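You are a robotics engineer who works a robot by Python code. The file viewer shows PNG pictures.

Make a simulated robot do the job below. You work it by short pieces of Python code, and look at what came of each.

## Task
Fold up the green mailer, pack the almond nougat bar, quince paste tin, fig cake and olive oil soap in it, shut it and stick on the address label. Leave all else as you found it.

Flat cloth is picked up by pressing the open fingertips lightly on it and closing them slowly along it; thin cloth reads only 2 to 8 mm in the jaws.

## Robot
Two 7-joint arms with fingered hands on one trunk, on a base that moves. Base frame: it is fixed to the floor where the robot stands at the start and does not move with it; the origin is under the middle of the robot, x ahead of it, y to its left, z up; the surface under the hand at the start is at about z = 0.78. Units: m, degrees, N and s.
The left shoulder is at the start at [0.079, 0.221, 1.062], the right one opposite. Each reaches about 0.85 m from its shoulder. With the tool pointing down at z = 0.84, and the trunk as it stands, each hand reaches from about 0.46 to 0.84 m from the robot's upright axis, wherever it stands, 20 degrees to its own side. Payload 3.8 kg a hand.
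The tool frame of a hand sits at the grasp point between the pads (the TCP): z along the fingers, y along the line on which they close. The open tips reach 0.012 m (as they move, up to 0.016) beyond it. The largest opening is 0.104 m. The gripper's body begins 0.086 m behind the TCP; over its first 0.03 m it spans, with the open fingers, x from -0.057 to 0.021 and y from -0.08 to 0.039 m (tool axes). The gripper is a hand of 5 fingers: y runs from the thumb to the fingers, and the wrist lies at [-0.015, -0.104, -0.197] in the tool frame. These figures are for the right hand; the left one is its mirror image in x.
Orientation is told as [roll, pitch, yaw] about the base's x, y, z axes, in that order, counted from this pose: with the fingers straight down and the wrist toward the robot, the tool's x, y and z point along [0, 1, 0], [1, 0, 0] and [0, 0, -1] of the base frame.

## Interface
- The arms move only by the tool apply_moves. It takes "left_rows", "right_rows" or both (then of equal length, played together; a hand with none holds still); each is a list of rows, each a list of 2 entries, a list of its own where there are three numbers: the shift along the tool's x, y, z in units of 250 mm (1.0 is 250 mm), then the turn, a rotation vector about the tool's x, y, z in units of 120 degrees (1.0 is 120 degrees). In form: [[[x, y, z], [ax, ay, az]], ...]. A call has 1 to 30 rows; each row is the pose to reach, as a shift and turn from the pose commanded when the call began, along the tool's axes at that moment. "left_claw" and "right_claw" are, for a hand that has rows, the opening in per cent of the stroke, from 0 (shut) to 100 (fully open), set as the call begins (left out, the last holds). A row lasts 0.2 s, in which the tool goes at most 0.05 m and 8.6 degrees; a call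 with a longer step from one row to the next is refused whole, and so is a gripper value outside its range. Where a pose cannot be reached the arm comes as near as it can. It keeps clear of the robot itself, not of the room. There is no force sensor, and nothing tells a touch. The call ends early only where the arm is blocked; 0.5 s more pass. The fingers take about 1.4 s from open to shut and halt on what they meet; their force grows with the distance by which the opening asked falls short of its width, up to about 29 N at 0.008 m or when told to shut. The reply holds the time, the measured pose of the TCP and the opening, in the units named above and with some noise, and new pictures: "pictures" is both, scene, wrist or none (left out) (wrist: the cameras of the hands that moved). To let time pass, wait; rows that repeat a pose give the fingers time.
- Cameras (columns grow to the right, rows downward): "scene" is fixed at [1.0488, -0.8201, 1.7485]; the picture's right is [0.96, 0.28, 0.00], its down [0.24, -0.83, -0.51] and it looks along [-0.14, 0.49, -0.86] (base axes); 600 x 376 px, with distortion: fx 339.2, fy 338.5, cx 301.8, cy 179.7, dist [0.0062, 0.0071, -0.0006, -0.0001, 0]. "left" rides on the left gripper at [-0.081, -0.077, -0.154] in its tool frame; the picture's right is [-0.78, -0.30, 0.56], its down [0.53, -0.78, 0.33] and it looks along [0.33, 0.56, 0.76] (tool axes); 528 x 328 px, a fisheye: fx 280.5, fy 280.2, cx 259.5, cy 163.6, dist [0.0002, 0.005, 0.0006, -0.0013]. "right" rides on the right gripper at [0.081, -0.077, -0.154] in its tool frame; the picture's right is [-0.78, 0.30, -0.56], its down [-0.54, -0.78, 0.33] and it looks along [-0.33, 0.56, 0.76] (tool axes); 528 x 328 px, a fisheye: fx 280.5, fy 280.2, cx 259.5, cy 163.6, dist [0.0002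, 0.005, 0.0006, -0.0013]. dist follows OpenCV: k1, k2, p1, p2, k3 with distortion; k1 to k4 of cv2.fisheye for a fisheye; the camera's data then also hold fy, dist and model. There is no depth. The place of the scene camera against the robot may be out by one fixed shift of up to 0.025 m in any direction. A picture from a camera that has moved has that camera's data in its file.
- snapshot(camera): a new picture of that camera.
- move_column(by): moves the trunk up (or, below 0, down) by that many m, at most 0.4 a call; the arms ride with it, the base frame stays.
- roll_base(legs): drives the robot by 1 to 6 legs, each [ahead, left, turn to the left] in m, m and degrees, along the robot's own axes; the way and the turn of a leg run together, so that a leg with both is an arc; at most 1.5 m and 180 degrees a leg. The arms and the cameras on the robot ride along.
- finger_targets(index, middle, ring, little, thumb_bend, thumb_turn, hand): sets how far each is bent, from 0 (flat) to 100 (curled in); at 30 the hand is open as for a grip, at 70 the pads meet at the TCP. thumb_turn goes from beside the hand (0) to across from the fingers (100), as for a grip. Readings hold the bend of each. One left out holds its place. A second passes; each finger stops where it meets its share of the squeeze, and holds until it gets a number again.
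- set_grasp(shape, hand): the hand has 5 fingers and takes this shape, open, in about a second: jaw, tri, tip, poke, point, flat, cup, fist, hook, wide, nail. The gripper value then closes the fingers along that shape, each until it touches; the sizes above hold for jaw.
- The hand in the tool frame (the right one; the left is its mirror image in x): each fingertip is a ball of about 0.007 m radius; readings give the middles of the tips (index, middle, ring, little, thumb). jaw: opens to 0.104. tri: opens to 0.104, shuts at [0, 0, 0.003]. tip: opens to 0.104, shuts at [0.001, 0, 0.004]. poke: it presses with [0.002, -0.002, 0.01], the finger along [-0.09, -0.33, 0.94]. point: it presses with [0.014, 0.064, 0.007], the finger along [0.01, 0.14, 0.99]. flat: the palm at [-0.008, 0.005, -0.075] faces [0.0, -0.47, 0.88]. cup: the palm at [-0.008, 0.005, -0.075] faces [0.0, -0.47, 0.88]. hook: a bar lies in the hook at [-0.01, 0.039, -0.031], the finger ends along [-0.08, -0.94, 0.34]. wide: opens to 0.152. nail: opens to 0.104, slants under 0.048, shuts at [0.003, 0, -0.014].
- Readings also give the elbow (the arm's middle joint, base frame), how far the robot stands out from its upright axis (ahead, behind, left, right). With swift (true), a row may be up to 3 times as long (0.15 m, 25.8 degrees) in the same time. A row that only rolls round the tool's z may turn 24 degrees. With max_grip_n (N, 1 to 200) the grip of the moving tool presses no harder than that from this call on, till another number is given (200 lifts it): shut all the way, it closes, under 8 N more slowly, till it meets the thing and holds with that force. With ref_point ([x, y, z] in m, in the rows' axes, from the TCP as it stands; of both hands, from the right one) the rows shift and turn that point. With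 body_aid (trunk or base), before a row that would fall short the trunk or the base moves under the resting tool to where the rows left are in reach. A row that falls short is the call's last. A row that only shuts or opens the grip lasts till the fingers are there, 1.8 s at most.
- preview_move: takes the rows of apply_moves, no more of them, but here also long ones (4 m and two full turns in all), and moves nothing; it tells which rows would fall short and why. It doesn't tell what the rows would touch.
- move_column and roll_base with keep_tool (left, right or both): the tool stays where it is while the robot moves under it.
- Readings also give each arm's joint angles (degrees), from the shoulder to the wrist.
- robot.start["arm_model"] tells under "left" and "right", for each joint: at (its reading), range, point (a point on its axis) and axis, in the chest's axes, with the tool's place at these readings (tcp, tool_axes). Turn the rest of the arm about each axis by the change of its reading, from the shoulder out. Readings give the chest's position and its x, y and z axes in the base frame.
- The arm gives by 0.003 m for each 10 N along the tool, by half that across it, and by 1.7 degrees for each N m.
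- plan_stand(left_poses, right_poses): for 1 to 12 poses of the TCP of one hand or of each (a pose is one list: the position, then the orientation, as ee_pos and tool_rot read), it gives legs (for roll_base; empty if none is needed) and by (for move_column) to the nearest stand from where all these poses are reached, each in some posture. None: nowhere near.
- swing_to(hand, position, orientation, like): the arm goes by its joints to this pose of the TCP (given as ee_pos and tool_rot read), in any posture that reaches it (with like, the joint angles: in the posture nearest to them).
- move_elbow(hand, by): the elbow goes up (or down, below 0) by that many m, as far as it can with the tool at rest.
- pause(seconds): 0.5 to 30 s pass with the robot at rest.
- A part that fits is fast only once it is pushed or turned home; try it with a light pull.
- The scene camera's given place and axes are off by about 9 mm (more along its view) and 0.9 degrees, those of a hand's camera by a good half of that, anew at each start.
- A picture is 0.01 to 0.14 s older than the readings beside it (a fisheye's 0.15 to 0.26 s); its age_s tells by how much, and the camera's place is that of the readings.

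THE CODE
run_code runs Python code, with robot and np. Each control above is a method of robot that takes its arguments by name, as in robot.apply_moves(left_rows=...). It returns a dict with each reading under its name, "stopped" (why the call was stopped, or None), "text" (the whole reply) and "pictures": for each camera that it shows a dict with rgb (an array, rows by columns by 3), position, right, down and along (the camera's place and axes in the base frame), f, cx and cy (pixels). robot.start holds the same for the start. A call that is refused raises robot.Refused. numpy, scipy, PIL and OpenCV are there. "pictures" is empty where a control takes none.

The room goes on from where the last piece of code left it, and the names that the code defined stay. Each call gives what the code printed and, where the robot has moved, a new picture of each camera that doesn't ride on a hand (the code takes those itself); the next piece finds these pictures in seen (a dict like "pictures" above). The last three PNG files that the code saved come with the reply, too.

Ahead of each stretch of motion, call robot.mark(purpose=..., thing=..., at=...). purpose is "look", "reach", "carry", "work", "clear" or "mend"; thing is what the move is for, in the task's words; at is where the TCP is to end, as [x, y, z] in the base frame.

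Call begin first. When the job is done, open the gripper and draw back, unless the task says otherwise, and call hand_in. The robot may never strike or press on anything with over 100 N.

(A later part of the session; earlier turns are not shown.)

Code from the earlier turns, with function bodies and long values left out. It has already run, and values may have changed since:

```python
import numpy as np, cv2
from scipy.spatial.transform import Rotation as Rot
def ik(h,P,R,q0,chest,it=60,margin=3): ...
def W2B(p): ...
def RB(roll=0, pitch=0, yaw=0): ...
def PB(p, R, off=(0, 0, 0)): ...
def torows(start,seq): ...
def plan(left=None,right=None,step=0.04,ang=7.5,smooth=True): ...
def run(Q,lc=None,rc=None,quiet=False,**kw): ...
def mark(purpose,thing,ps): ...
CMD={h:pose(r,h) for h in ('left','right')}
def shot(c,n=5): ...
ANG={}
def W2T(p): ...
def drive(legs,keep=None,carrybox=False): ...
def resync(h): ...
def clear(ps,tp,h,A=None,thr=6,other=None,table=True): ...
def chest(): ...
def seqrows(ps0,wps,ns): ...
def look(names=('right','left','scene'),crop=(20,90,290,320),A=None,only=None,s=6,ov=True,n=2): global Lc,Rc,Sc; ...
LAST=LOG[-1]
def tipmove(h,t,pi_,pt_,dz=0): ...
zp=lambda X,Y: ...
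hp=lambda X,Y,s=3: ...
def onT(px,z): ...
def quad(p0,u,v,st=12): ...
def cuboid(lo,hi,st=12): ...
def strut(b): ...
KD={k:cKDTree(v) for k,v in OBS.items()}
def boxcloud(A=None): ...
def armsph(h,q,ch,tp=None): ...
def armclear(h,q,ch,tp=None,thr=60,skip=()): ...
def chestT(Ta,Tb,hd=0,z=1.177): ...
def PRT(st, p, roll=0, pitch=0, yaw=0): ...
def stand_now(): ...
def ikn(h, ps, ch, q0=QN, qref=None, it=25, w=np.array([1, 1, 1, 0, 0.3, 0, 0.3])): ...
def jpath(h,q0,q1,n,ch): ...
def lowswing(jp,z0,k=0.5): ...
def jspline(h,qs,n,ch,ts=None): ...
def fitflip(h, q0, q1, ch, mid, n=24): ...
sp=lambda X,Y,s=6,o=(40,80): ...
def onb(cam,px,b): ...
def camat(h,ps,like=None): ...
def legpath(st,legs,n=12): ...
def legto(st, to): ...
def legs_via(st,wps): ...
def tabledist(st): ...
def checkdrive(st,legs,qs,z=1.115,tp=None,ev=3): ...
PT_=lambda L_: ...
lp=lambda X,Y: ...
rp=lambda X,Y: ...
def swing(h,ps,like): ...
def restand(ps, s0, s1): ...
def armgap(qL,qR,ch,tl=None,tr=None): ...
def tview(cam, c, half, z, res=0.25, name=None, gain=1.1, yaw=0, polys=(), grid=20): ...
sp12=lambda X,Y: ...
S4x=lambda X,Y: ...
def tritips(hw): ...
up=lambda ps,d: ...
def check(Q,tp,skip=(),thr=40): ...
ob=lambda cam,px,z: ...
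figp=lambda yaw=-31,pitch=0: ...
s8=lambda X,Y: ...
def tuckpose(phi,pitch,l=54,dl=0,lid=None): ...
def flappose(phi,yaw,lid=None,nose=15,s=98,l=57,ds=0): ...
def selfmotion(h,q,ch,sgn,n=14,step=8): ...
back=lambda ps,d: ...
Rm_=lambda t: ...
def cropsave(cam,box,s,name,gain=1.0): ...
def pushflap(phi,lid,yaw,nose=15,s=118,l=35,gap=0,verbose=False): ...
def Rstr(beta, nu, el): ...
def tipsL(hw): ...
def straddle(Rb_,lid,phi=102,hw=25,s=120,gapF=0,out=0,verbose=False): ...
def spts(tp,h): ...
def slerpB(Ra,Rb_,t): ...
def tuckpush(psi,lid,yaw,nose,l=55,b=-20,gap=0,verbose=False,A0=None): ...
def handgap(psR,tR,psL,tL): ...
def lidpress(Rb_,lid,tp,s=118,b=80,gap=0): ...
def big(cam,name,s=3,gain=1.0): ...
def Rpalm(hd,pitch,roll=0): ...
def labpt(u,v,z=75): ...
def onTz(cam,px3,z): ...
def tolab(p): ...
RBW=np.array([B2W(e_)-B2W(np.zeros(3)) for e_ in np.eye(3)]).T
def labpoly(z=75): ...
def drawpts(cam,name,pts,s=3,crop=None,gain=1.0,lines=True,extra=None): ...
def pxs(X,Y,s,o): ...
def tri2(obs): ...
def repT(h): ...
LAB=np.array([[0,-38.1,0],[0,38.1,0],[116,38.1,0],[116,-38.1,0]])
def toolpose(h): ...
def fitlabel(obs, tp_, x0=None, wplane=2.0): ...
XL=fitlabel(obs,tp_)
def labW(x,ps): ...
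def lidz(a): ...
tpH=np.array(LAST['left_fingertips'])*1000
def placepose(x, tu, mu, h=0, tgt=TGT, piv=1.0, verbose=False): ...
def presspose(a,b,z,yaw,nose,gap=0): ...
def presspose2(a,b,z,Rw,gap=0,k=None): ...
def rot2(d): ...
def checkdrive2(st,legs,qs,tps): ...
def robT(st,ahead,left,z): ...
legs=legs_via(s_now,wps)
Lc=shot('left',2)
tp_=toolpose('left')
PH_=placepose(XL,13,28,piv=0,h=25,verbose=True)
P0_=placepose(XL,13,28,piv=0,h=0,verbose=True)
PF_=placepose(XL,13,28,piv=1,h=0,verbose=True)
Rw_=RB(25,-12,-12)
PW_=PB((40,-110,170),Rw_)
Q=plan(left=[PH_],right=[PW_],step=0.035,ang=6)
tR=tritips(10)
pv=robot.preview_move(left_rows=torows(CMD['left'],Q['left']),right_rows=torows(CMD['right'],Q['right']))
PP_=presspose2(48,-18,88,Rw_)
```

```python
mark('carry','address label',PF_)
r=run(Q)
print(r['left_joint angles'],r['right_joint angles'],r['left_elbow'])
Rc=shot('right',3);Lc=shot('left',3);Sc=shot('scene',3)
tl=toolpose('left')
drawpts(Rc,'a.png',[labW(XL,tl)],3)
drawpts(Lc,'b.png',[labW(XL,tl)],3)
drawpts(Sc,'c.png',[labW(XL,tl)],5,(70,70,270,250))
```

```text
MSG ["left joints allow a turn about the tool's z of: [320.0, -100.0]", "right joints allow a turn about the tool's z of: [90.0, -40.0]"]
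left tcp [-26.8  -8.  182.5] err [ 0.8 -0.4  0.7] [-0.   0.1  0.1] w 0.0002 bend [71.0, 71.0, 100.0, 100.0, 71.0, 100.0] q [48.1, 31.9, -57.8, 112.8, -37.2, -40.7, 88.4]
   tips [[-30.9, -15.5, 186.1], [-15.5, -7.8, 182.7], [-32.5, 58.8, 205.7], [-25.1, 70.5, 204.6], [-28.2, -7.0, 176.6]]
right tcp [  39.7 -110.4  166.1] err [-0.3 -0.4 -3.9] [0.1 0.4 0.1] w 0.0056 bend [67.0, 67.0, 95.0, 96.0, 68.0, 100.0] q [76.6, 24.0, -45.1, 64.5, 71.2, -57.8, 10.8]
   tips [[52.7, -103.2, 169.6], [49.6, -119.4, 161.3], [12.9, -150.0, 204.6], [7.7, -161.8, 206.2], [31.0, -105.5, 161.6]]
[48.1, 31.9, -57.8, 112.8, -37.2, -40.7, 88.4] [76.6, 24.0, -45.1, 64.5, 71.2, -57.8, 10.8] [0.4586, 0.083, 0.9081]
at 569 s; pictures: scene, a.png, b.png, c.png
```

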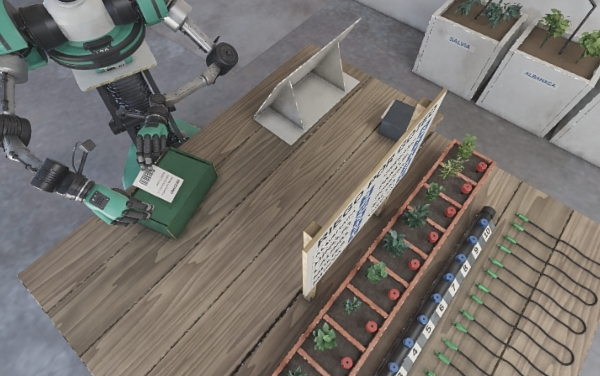

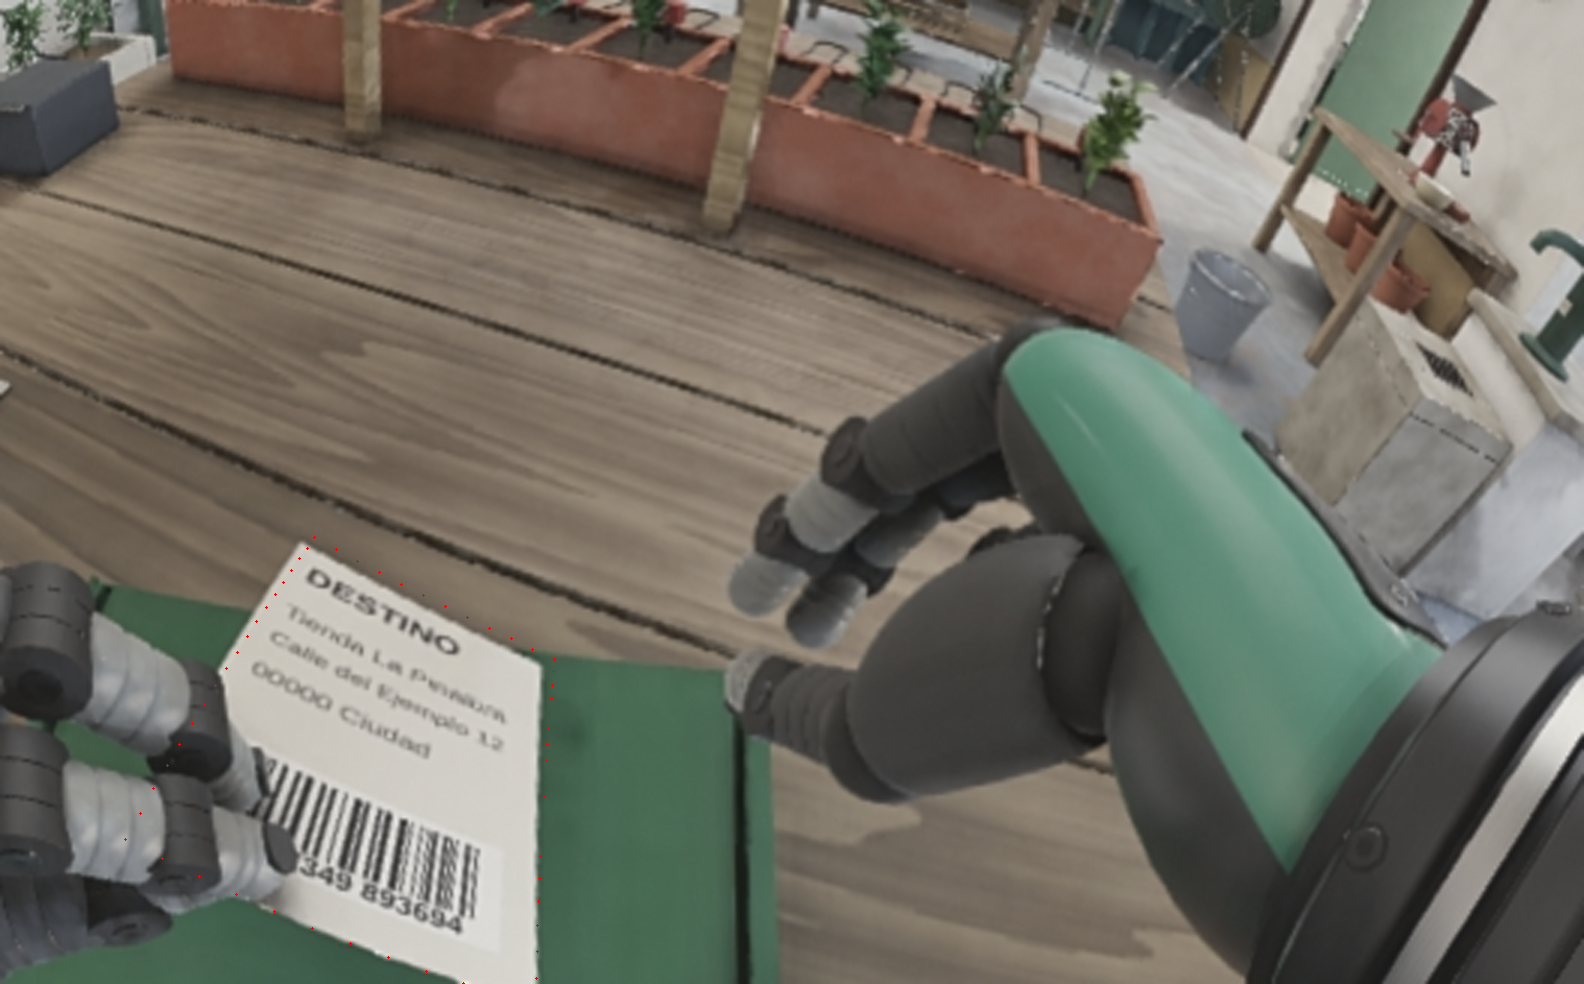

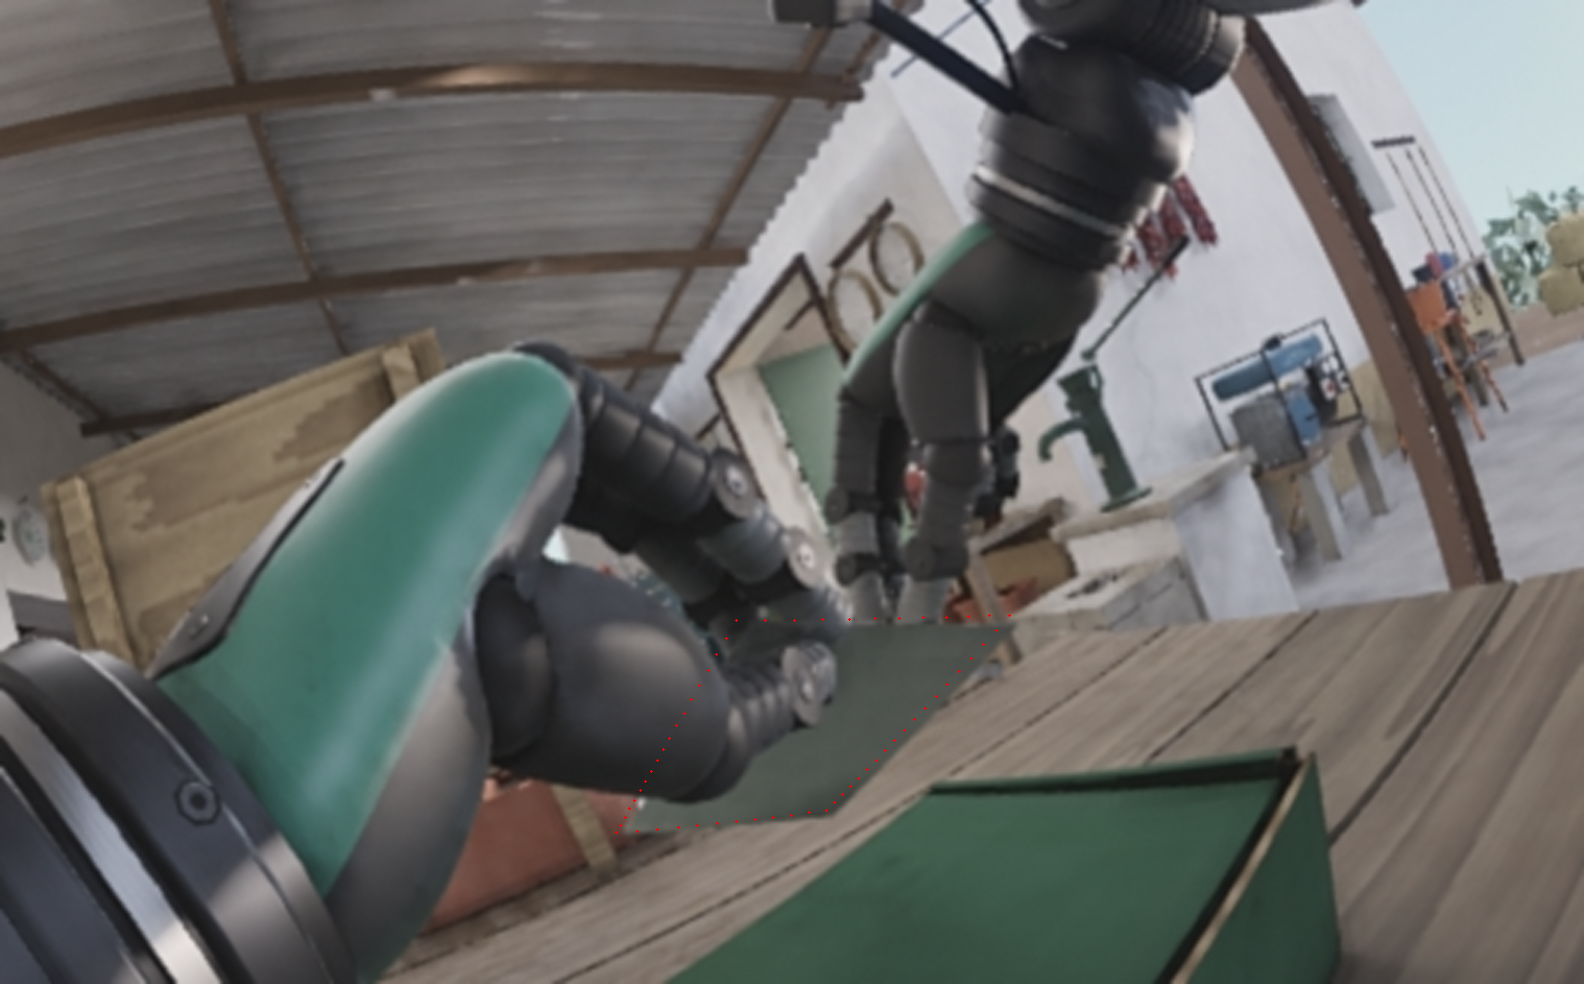

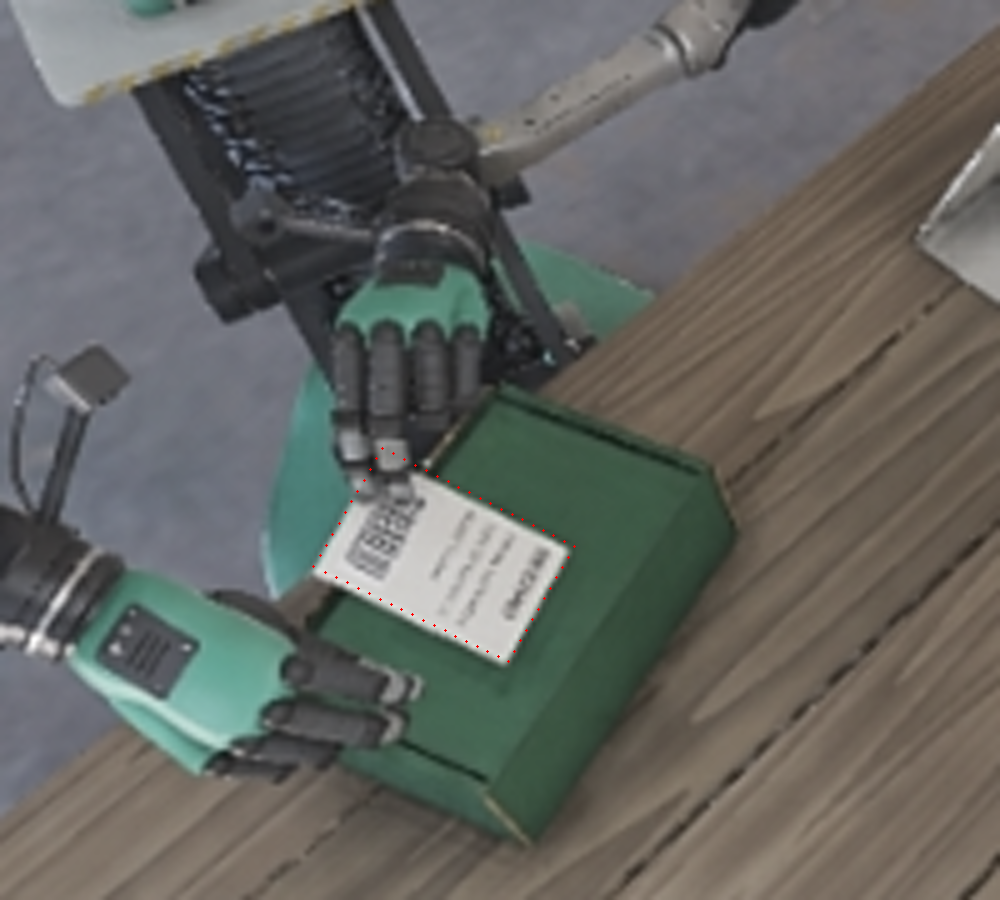

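```python
ch=chest()
q0=np.array(LAST['left_joint angles'])
print('elbow T',np.round(W2T(np.array(LAST['left_elbow']))))
print(armclear('left',q0,ch,tpH,thr=120))
for ps in (P0_,PF_):
    q,ep,er=ik('left',ps[0],ps[1],q0,ch,80)
    print(np.round(q),ep,er,armclear('left',q,ch,tpH,thr=120))
print(KD.keys())
print(LAST['text'])
```

```text
elbow T [-302.  537.  130.]
({'box': (np.str_('wrist'), 67)}, [-304, 537, 129])
[ 45.  31. -58. 110. -43. -39.  92.] 5.051289535656591e-06 0.0036977966877965365 ({'box': (np.str_('wrist'), 43), 'table': (np.str_('fore'), 101)}, [-314, 536, 119])
[ 38.  31. -58. 109. -54. -37.  99.] 0.00013699195773880825 0.0354589969698858 ({'box': (np.str_('wrist'), 9), 'table': (np.str_('fore'), 68)}, [-341, 543, 99])
dict_keys(['stand', 'sign', 'disp', 'plants', 'box'])
time_s: 569.4
left_ee_pos: [0.4771, -0.4444, 0.9628]
left_tool_rot: [-19.7, -59.3, -47.8]
left_grip_width: 0.0002
left_shape: tri
left_bend: [71.0, 71.0, 100.0, 100.0, 71.0, 100.0]
left_fingertips: [[-0.008, 0.0047, 0.0029], [0.0095, 0.005, 0.0043], [0.025, -0.0044, -0.0659], [0.0374, -0.0065, -0.0718], [0.0002, -0.0053, 0.0018]]
left_joint angles: [48.1, 31.9, -57.8, 112.8, -37.2, -40.7, 88.4]
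left_elbow: [0.4586, 0.083, 0.9081]
right_ee_pos: [0.5326, -0.5532, 0.9464]
right_tool_rot: [25.5, -10.4, -23.0]
right_grip_width: 0.0056
right_shape: tri
right_bend: [67.0, 67.0, 95.0, 96.0, 68.0, 100.0]
right_fingertips: [[0.0092, 0.0103, 0.0033], [-0.0093, 0.0105, 0.0039], [-0.025, -0.0074, -0.0561], [-0.0357, -0.0086, -0.0632], [-0.0003, -0.0109, 0.0034]]
right_joint angles: [76.6, 24.0, -45.1, 64.5, 71.2, -57.8, 10.8]
right_elbow: [0.074, -0.4782, 1.013]
left joints allow a turn about the tool's z of: [320.0, -100.0]
right joints allow a turn about the tool's z of: [90.0, -40.0]
trunk travel left (down, up): [-0.188, 0.268]
robot x, y, heading: [0.0455, -0.0267, -41.5]
stands out: [0.768, 0.381, 0.425, 0.399]
chest position: [0.065, -0.0409, 1.1128]
chest axes: [[0.7331, -0.6535, -0.1884], [0.6654, 0.7465, -0.0002], [0.1407, -0.1252, 0.9821]]
at 569 s; pictures: none, as the robot has not moved
```

```python
rows=[placepose(XL,13,28,piv=0,h=h) for h in (15,7,2)]+[placepose(XL,13,28,piv=p) for p in (0.04,0.14,0.24,0.34,0.44)]
r=run({'left':rows},max_grip_n=8)
def labpiv(x,ang):
    Rx=Rot.from_rotvec(x[3:]).as_matrix(); Rp=Rot.from_euler('x',-ang,degrees=True).as_matrix(); pin=np.array([0,0,3.])
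    return np.r_[pin+Rp@(x[:3]-pin),Rot.from_matrix(Rp@Rx).as_rotvec()]
def showlab(x,n=3,A=None):
    global Rc,Lc,Sc
    Rc=shot('right',n);Lc=shot('left',n);Sc=shot('scene',n)
    tl=toolpose('left');L=labW(x,tl);print(np.round([W2B(p)*1000 for p in L]).tolist())
    drawpts(Rc,'a.png',[L],3);drawpts(Lc,'b.png',[L],3);drawpts(Sc,'c.png',[L],5,(70,70,270,250))
showlab(labpiv(XL,28*.44))
```

```text
MSG ["left joints allow a turn about the tool's z of: [320.0, -100.0]"]
left tcp [-36.   -2.1 138.2] err [-0.2 -2.1  0.3] [-0.1 -0.   0.1] w 0.0004 bend [71.0, 71.0, 100.0, 100.0, 71.0, 100.0] q [42.2, 31.6, -58.2, 110.7, -47.8, -38.6, 95.0]
   tips [[-39.5, -8.9, 142.4], [-24.8, -0.9, 139.4], [-41.2, 65.4, 161.9], [-33.8, 77.1, 160.8], [-38.1, -0.5, 131.4]]
[[-49.0, -61.0, 128.0], [-45.0, 13.0, 145.0], [64.0, 16.0, 104.0], [59.0, -58.0, 87.0]]
at 571 s; pictures: scene, a.png, b.png, c.png
```

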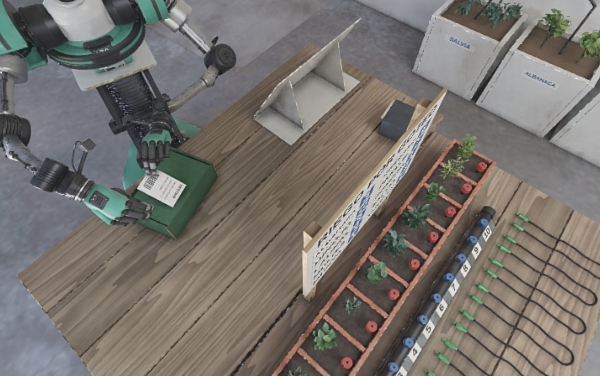

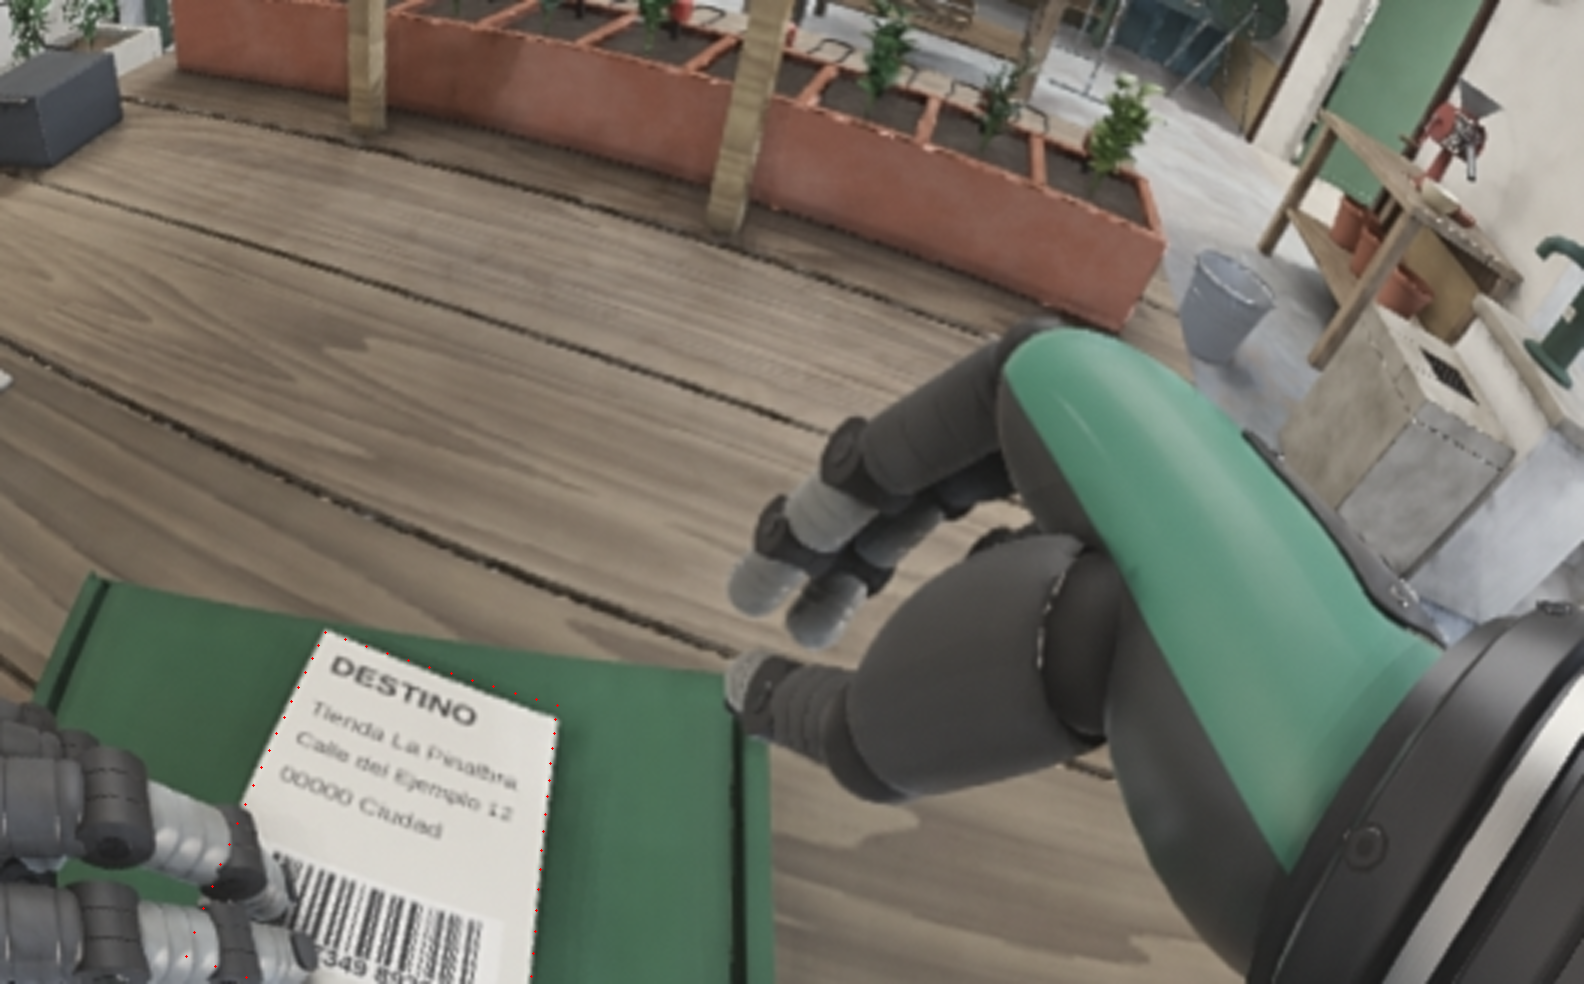

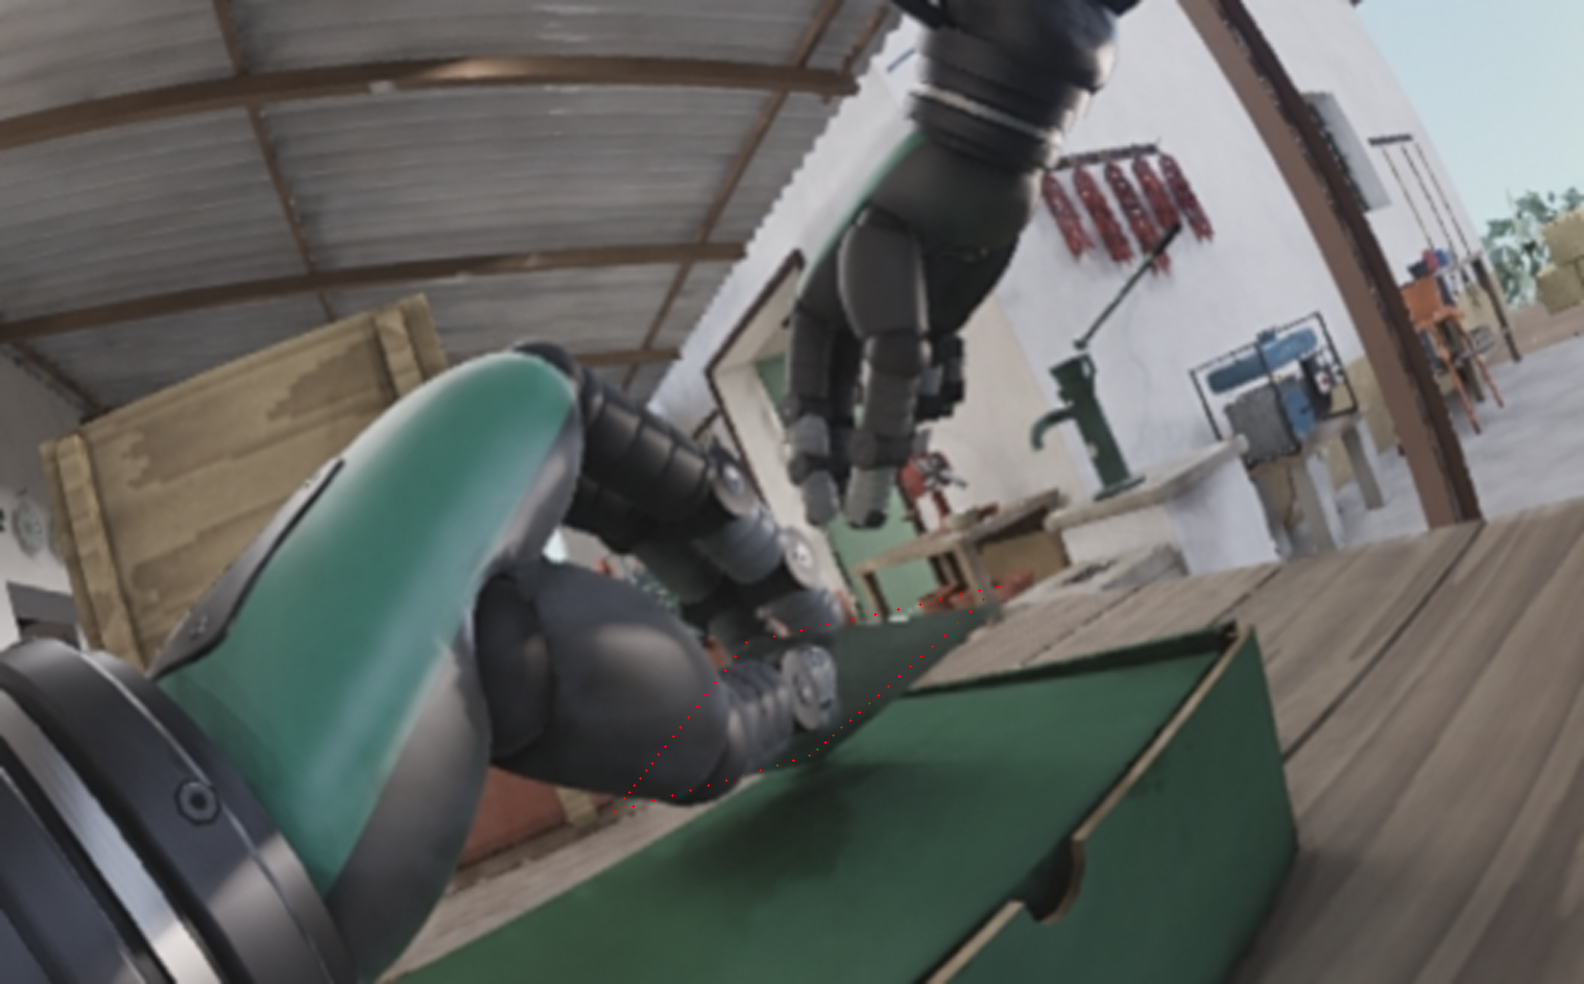

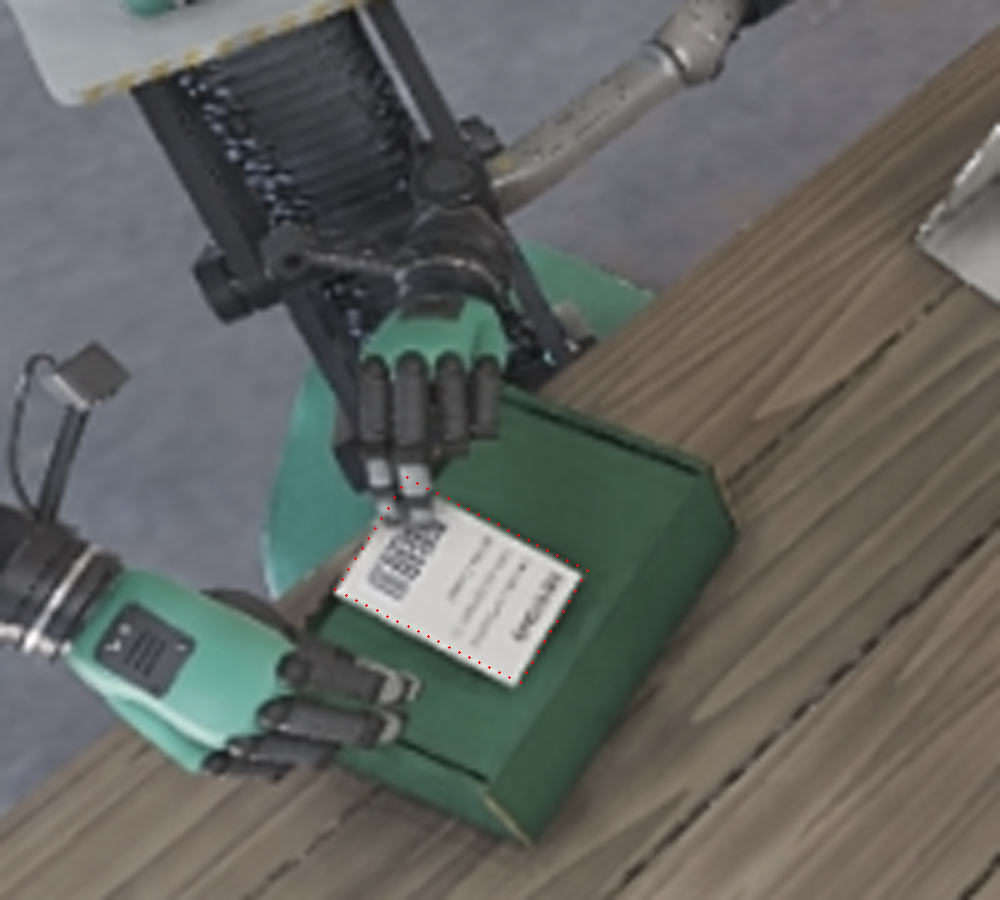

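```python
for o in [(25,-12,-12),(25,-18,-12),(25,-22,-5),(30,-22,0),(20,-25,0),(30,-25,10),(20,-25,-10)]:
    Rw=RB(*o); P_=presspose2(47,-20,89,Rw,k=2)
    tb=np.round([W2B(P_[0]+P_[1]@t/1000)*1000 for t in tR[[0,1,4]]]).tolist()
    q,ep,er=ik('right',P_[0],P_[1],np.array(LAST['right_joint angles']),ch,80)
    print(o,tb,handgap(P_,tR,PF_,tpH),clear(P_,tR,'right'),np.round(q),round(ep*1000),round(er))
print(robot.start['arm_model']['right'])
```

```text
(25, -12, -12) [[68.0, -18.0, 103.0], [64.0, -33.0, 96.0], [47.0, -20.0, 96.0]] (34, np.str_('t0'), np.str_('m2')) {'m3-lid': 2, 't3-lid': 2} [ 69.  22. -51.  74.  60. -50.  24.] 0 0
(25, -18, -12) [[67.0, -18.0, 105.0], [64.0, -34.0, 98.0], [47.0, -20.0, 96.0]] (27, np.str_('t0'), np.str_('m2')) {'m3-lid': 4, 't3-lid': 2} [ 65.  24. -51.  80.  54. -44.  29.] 0 0
(25, -22, -5) [[66.0, -16.0, 106.0], [65.0, -32.0, 99.0], [47.0, -20.0, 96.0]] (28, np.str_('t0'), np.str_('m2')) {'m3-lid': 5, 't3-lid': 2} [ 63.  24. -48.  78.  62. -41.  17.] 0 0
(30, -22, 0) [[66.0, -16.0, 107.0], [66.0, -31.0, 98.0], [47.0, -20.0, 96.0]] (34, np.str_('t0'), np.str_('m2')) {'m3-lid': 4, 't3-lid': 2} [ 63.  22. -44.  72.  75. -44.   3.] 0 0
(20, -25, 0) [[65.0, -14.0, 107.0], [65.0, -31.0, 101.0], [47.0, -20.0, 96.0]] (25, np.str_('t0'), np.str_('m2')) {'t3-lid': 2} [ 63.  24. -48.  79.  64. -40.   8.] 0 0
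(30, -25, 10) [[64.0, -13.0, 107.0], [67.0, -28.0, 99.0], [47.0, -20.0, 96.0]] (40, np.str_('t0'), np.str_('m2')) {'m3-lid': 5, 't3-lid': 2} [ 64.  18. -41.  63.  88. -49. -16.] 0 0
(20, -25, -10) [[66.0, -18.0, 107.0], [63.0, -34.0, 101.0], [47.0, -20.0, 96.0]] (18, np.str_('t0'), np.str_('m2')) {'t3-lid': 2} [ 62.  26. -51.  85.  43. -40.  33.] 0 0
{'at': [30.41, 103.07, -11.79, 126.75, 79.76, -56.49, 40.86], 'range': [[-66.0, 170.0], [-23.0, 147.0], [-147.0, 147.0], [2.0, 144.0], [-164.0, 164.0], [-115.0, 115.0], [-172.0, 172.0]], 'point': [[0.0396, -0.152, 0.0002], [0.0396, -0.221, 0.0002], [0.0296, -0.3064, 0.0173], [0.0341, -0.5069, 0.0668], [0.1348, -0.4735, 0.0921], [0.319, -0.3518, 0.124], [0.3617, -0.3518, 0.0894]], 'axis': [[0.0, -1.0, 0.0001], [-0.8623, 0.0, -0.5064], [-0.1145, -0.9741, 0.195], [-0.3067, 0.2214, 0.9257], [0.8257, 0.5458, 0.143], [0.4115, -0.756, 0.5091], [0.7776, -0.0001, -0.6287]], 'slides': [False, False, False, False, False, False, False], 'tcp': [0.4681, -0.3368, -0.042], 'tool_axes': [[-0.0003, 1.0, -0.0005], [0.9701, 0.0004, 0.2427], [0.2427, -0.0004, -0.9701]]}
at 571 s; pictures: none, as the robot has not moved
```

```python
Rw_=RB(25,-17,-8)
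PPg=lambda g,a=47,b=-20:presspose2(a,b,89,Rw_,gap=g,k=2)
rowsL=[placepose(XL,13,28,piv=p) for p in (0.54,0.64,0.73,0.82,0.9,0.96,1.0)]
mid=(CMD['right'][0]*0.35+PPg(0)[0]*0.65+np.array([0,0,0.022]),Rw_)
rowsR=seqrows(CMD['right'],[mid,PPg(14)],[4,3])
for l,r_ in zip(rowsL,rowsR): print(np.round(W2B(r_[0])*1000),handgap(r_,tR,l,tpH),clear(r_,tR,'right'))
r=run({'left':rowsL,'right':rowsR})
showlab(labpiv(XL,28))
```

```text
[ 42. -96. 164.] (90, np.str_('t3'), np.str_('m2')) {}
[ 45. -82. 159.] (81, np.str_('t3'), np.str_('m2')) {}
[ 47. -68. 153.] (72, np.str_('t2'), np.str_('m2')) {}
[ 50. -54. 148.] (64, np.str_('t2'), np.str_('m2')) {}
[ 51. -44. 137.] (57, np.str_('t2'), np.str_('m2')) {}
[ 53. -34. 127.] (48, np.str_('t0'), np.str_('m2')) {}
[ 55. -24. 116.] (38, np.str_('t0'), np.str_('m2')) {}
MSG ["left joints allow a turn about the tool's z of: [320.0, -90.0]", "right joints allow a turn about the tool's z of: [110.0, -60.0]"]
left tcp [-43.8   2.3 112.2] err [-0.3 -1.7  0.9] [-0.2  0.   0. ] w 0.0002 bend [71.0, 70.0, 100.0, 100.0, 69.0, 100.0] q [38.2, 30.8, -58.0, 109.1, -54.9, -37.3, 99.3]
   tips [[-48.0, -4.4, 115.4], [-32.7, 3.3, 113.0], [-49.0, 69.6, 135.4], [-41.6, 81.3, 134.3], [-44.9, 4.6, 103.0]]
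right tcp [ 53.  -26.3 115.3] err [-2.  -2.3 -0.8] [ 0.1 -0.2  0.1] w 0.0056 bend [67.0, 67.0, 95.0, 96.0, 68.0, 100.0] q [67.1, 23.4, -49.5, 77.0, 61.4, -47.0, 20.4]
   tips [[65.2, -19.3, 119.0], [63.3, -35.7, 110.7], [23.8, -66.8, 151.2], [18.9, -78.6, 152.5], [44.4, -22.4, 109.2]]
[[-54.0, -58.0, 114.0], [-54.0, 18.0, 113.0], [59.0, 18.0, 87.0], [59.0, -58.0, 88.0]]
at 573 s; pictures: scene, a.png, b.png, c.png
```

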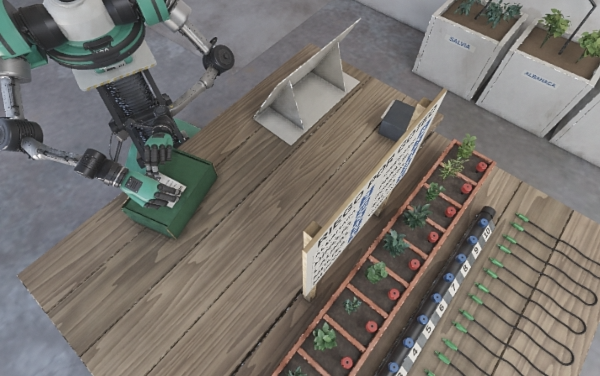

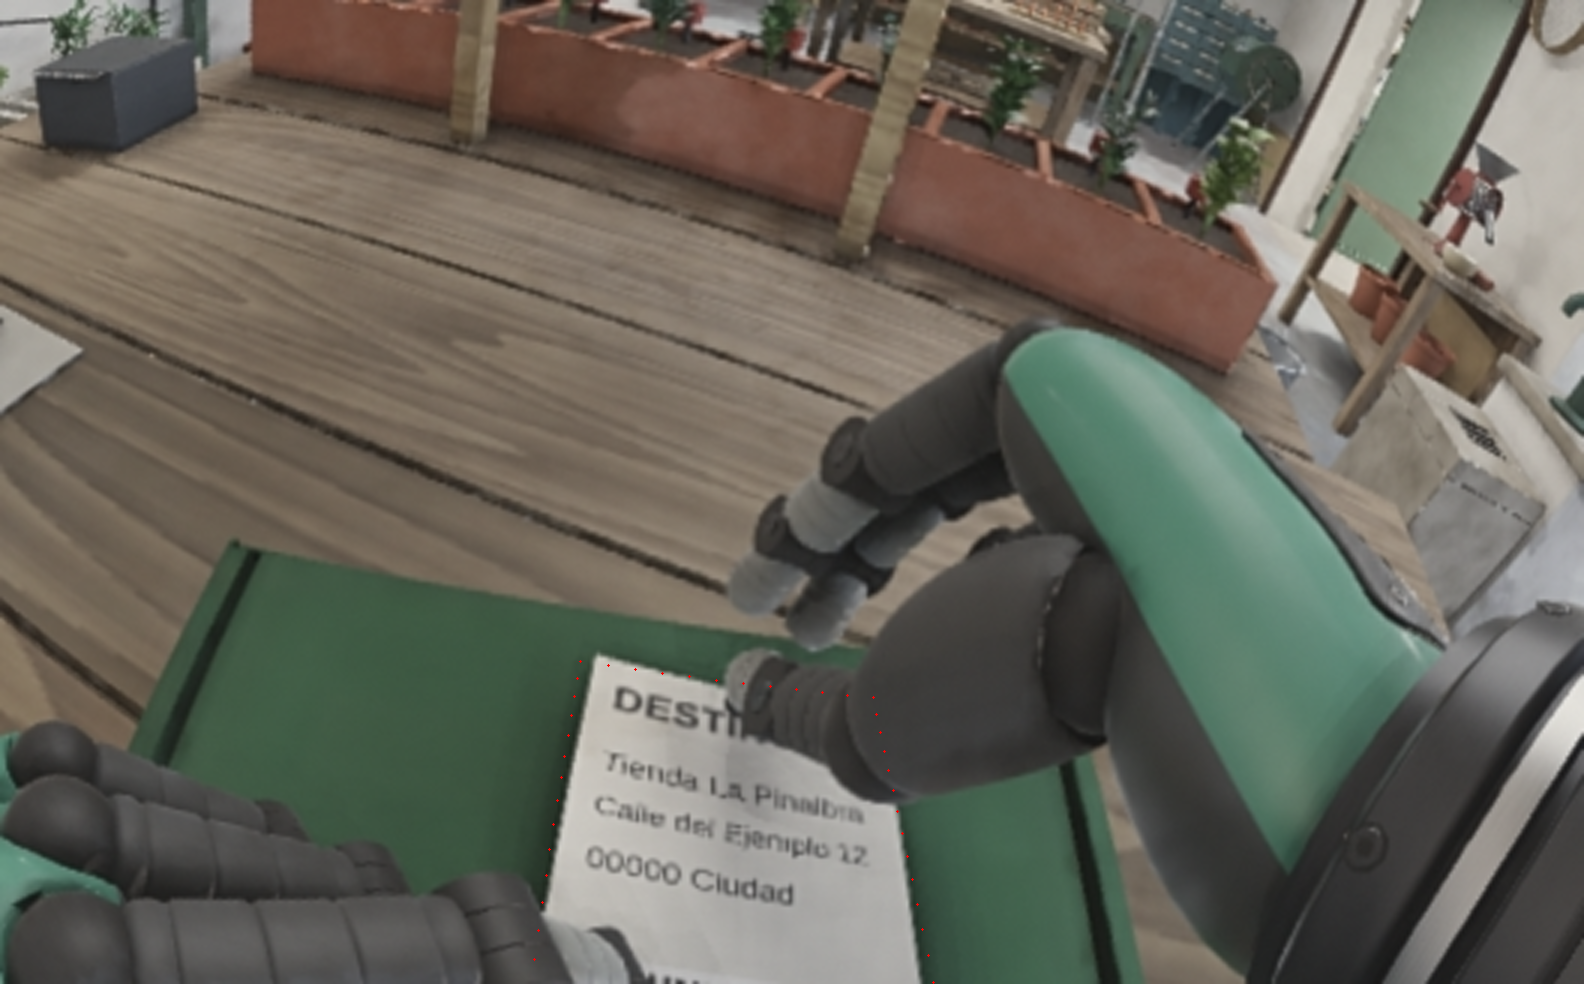

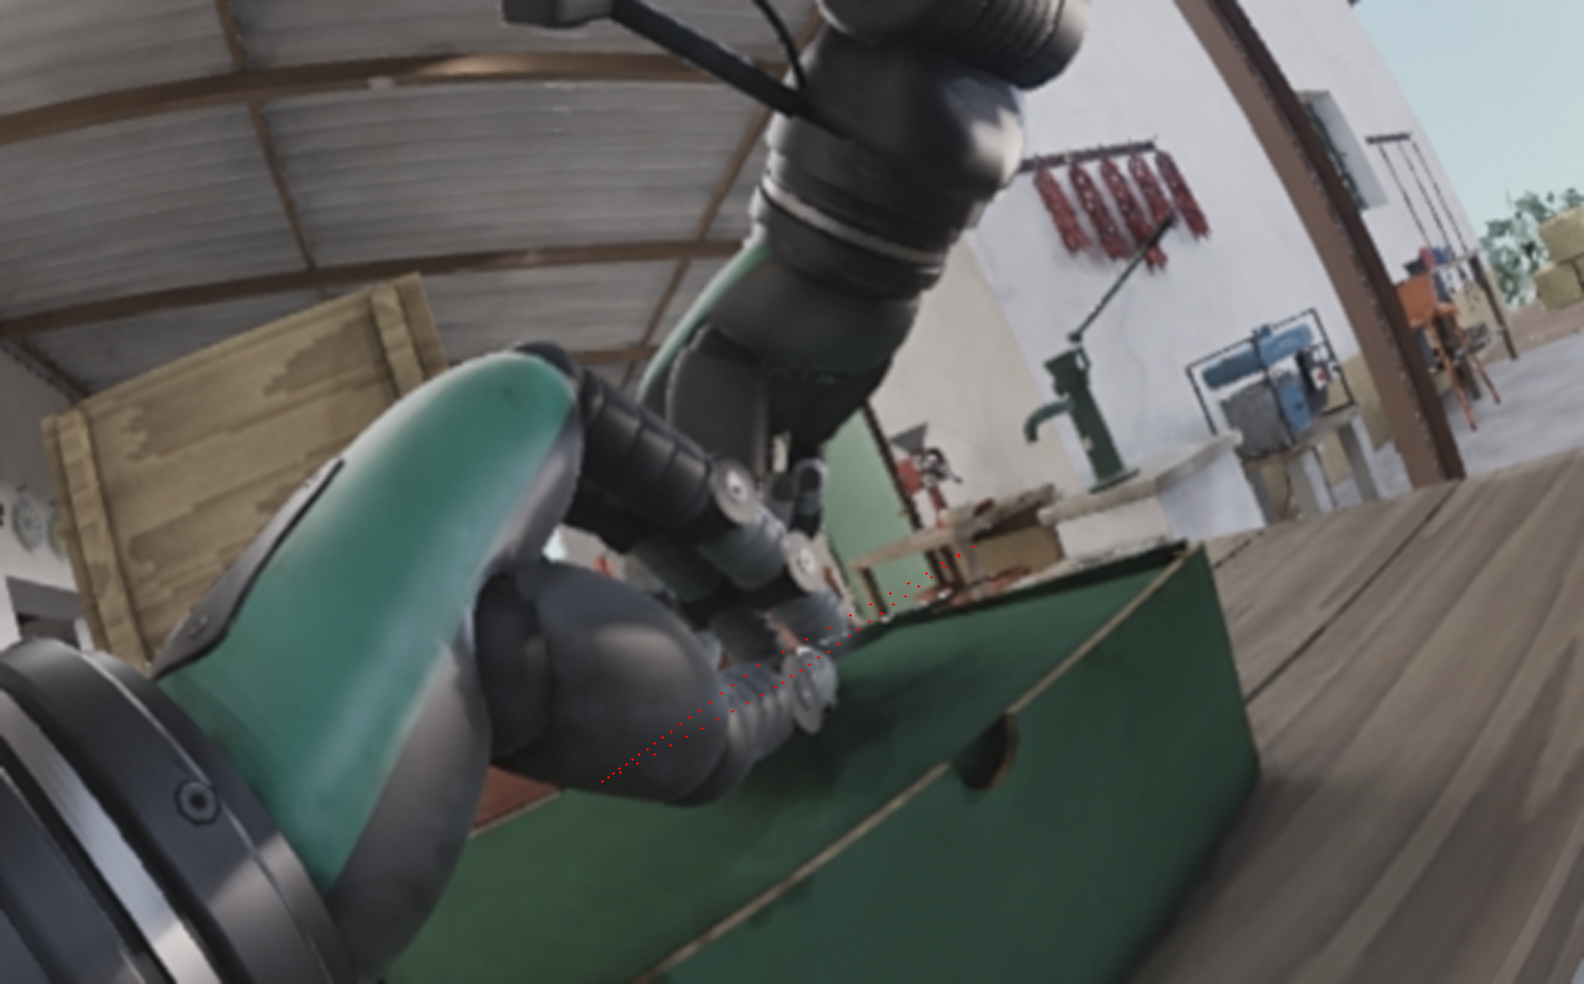

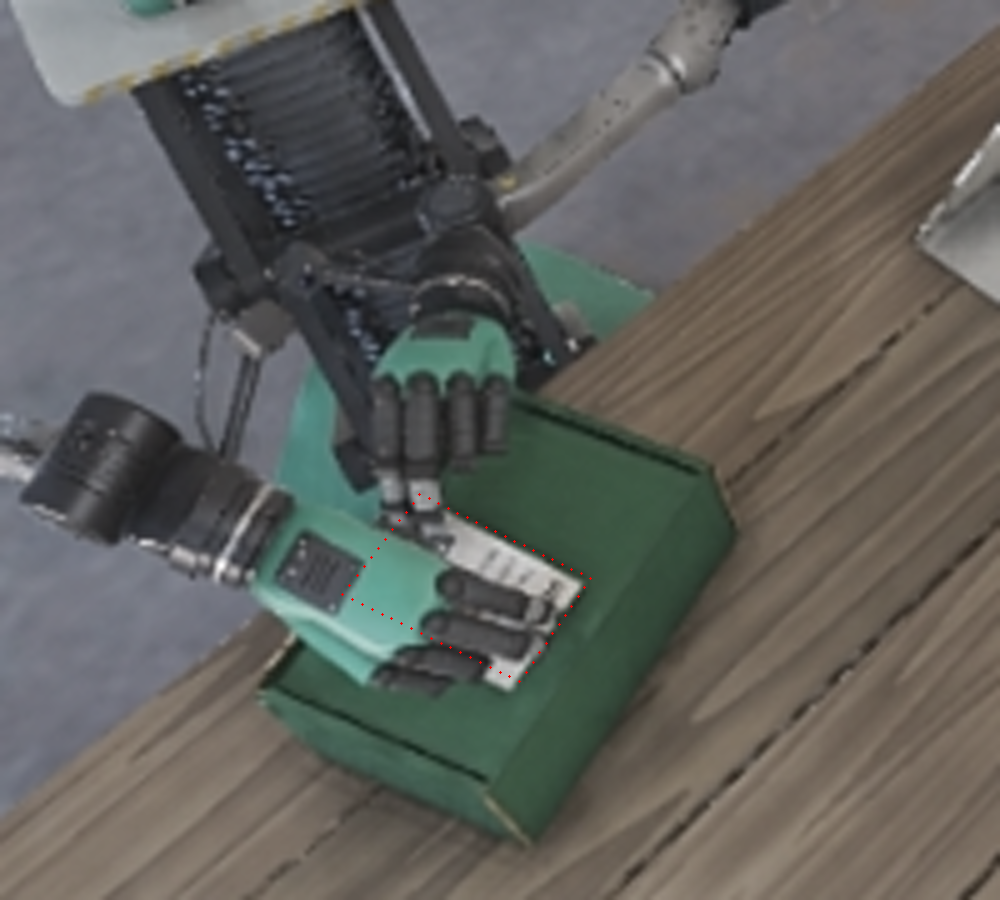

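```python
mark('work','address label',PPg(-3,49,-18))
r=run({'right':[PPg(g,49,-18) for g in (7,2,-1,-3)]})
showlab(labpiv(XL,28))
```

```text
MSG ["right joints allow a turn about the tool's z of: [110.0, -60.0]"]
right tcp [ 55.  -22.8 101.6] err [-1.9 -0.9  2.5] [ 0.  -0.3 -0. ] w 0.006 bend [67.0, 67.0, 95.0, 96.0, 67.0, 100.0] q [65.9, 22.6, -49.9, 76.1, 60.8, -45.4, 19.8]
   tips [[67.4, -15.1, 105.0], [65.5, -31.5, 96.7], [26.0, -62.6, 137.1], [21.1, -74.5, 138.4], [49.1, -18.1, 98.2]]
[[-54.0, -58.0, 113.0], [-54.0, 18.0, 113.0], [59.0, 19.0, 87.0], [59.0, -58.0, 87.0]]
at 574 s; pictures: scene, a.png, b.png, c.png
```

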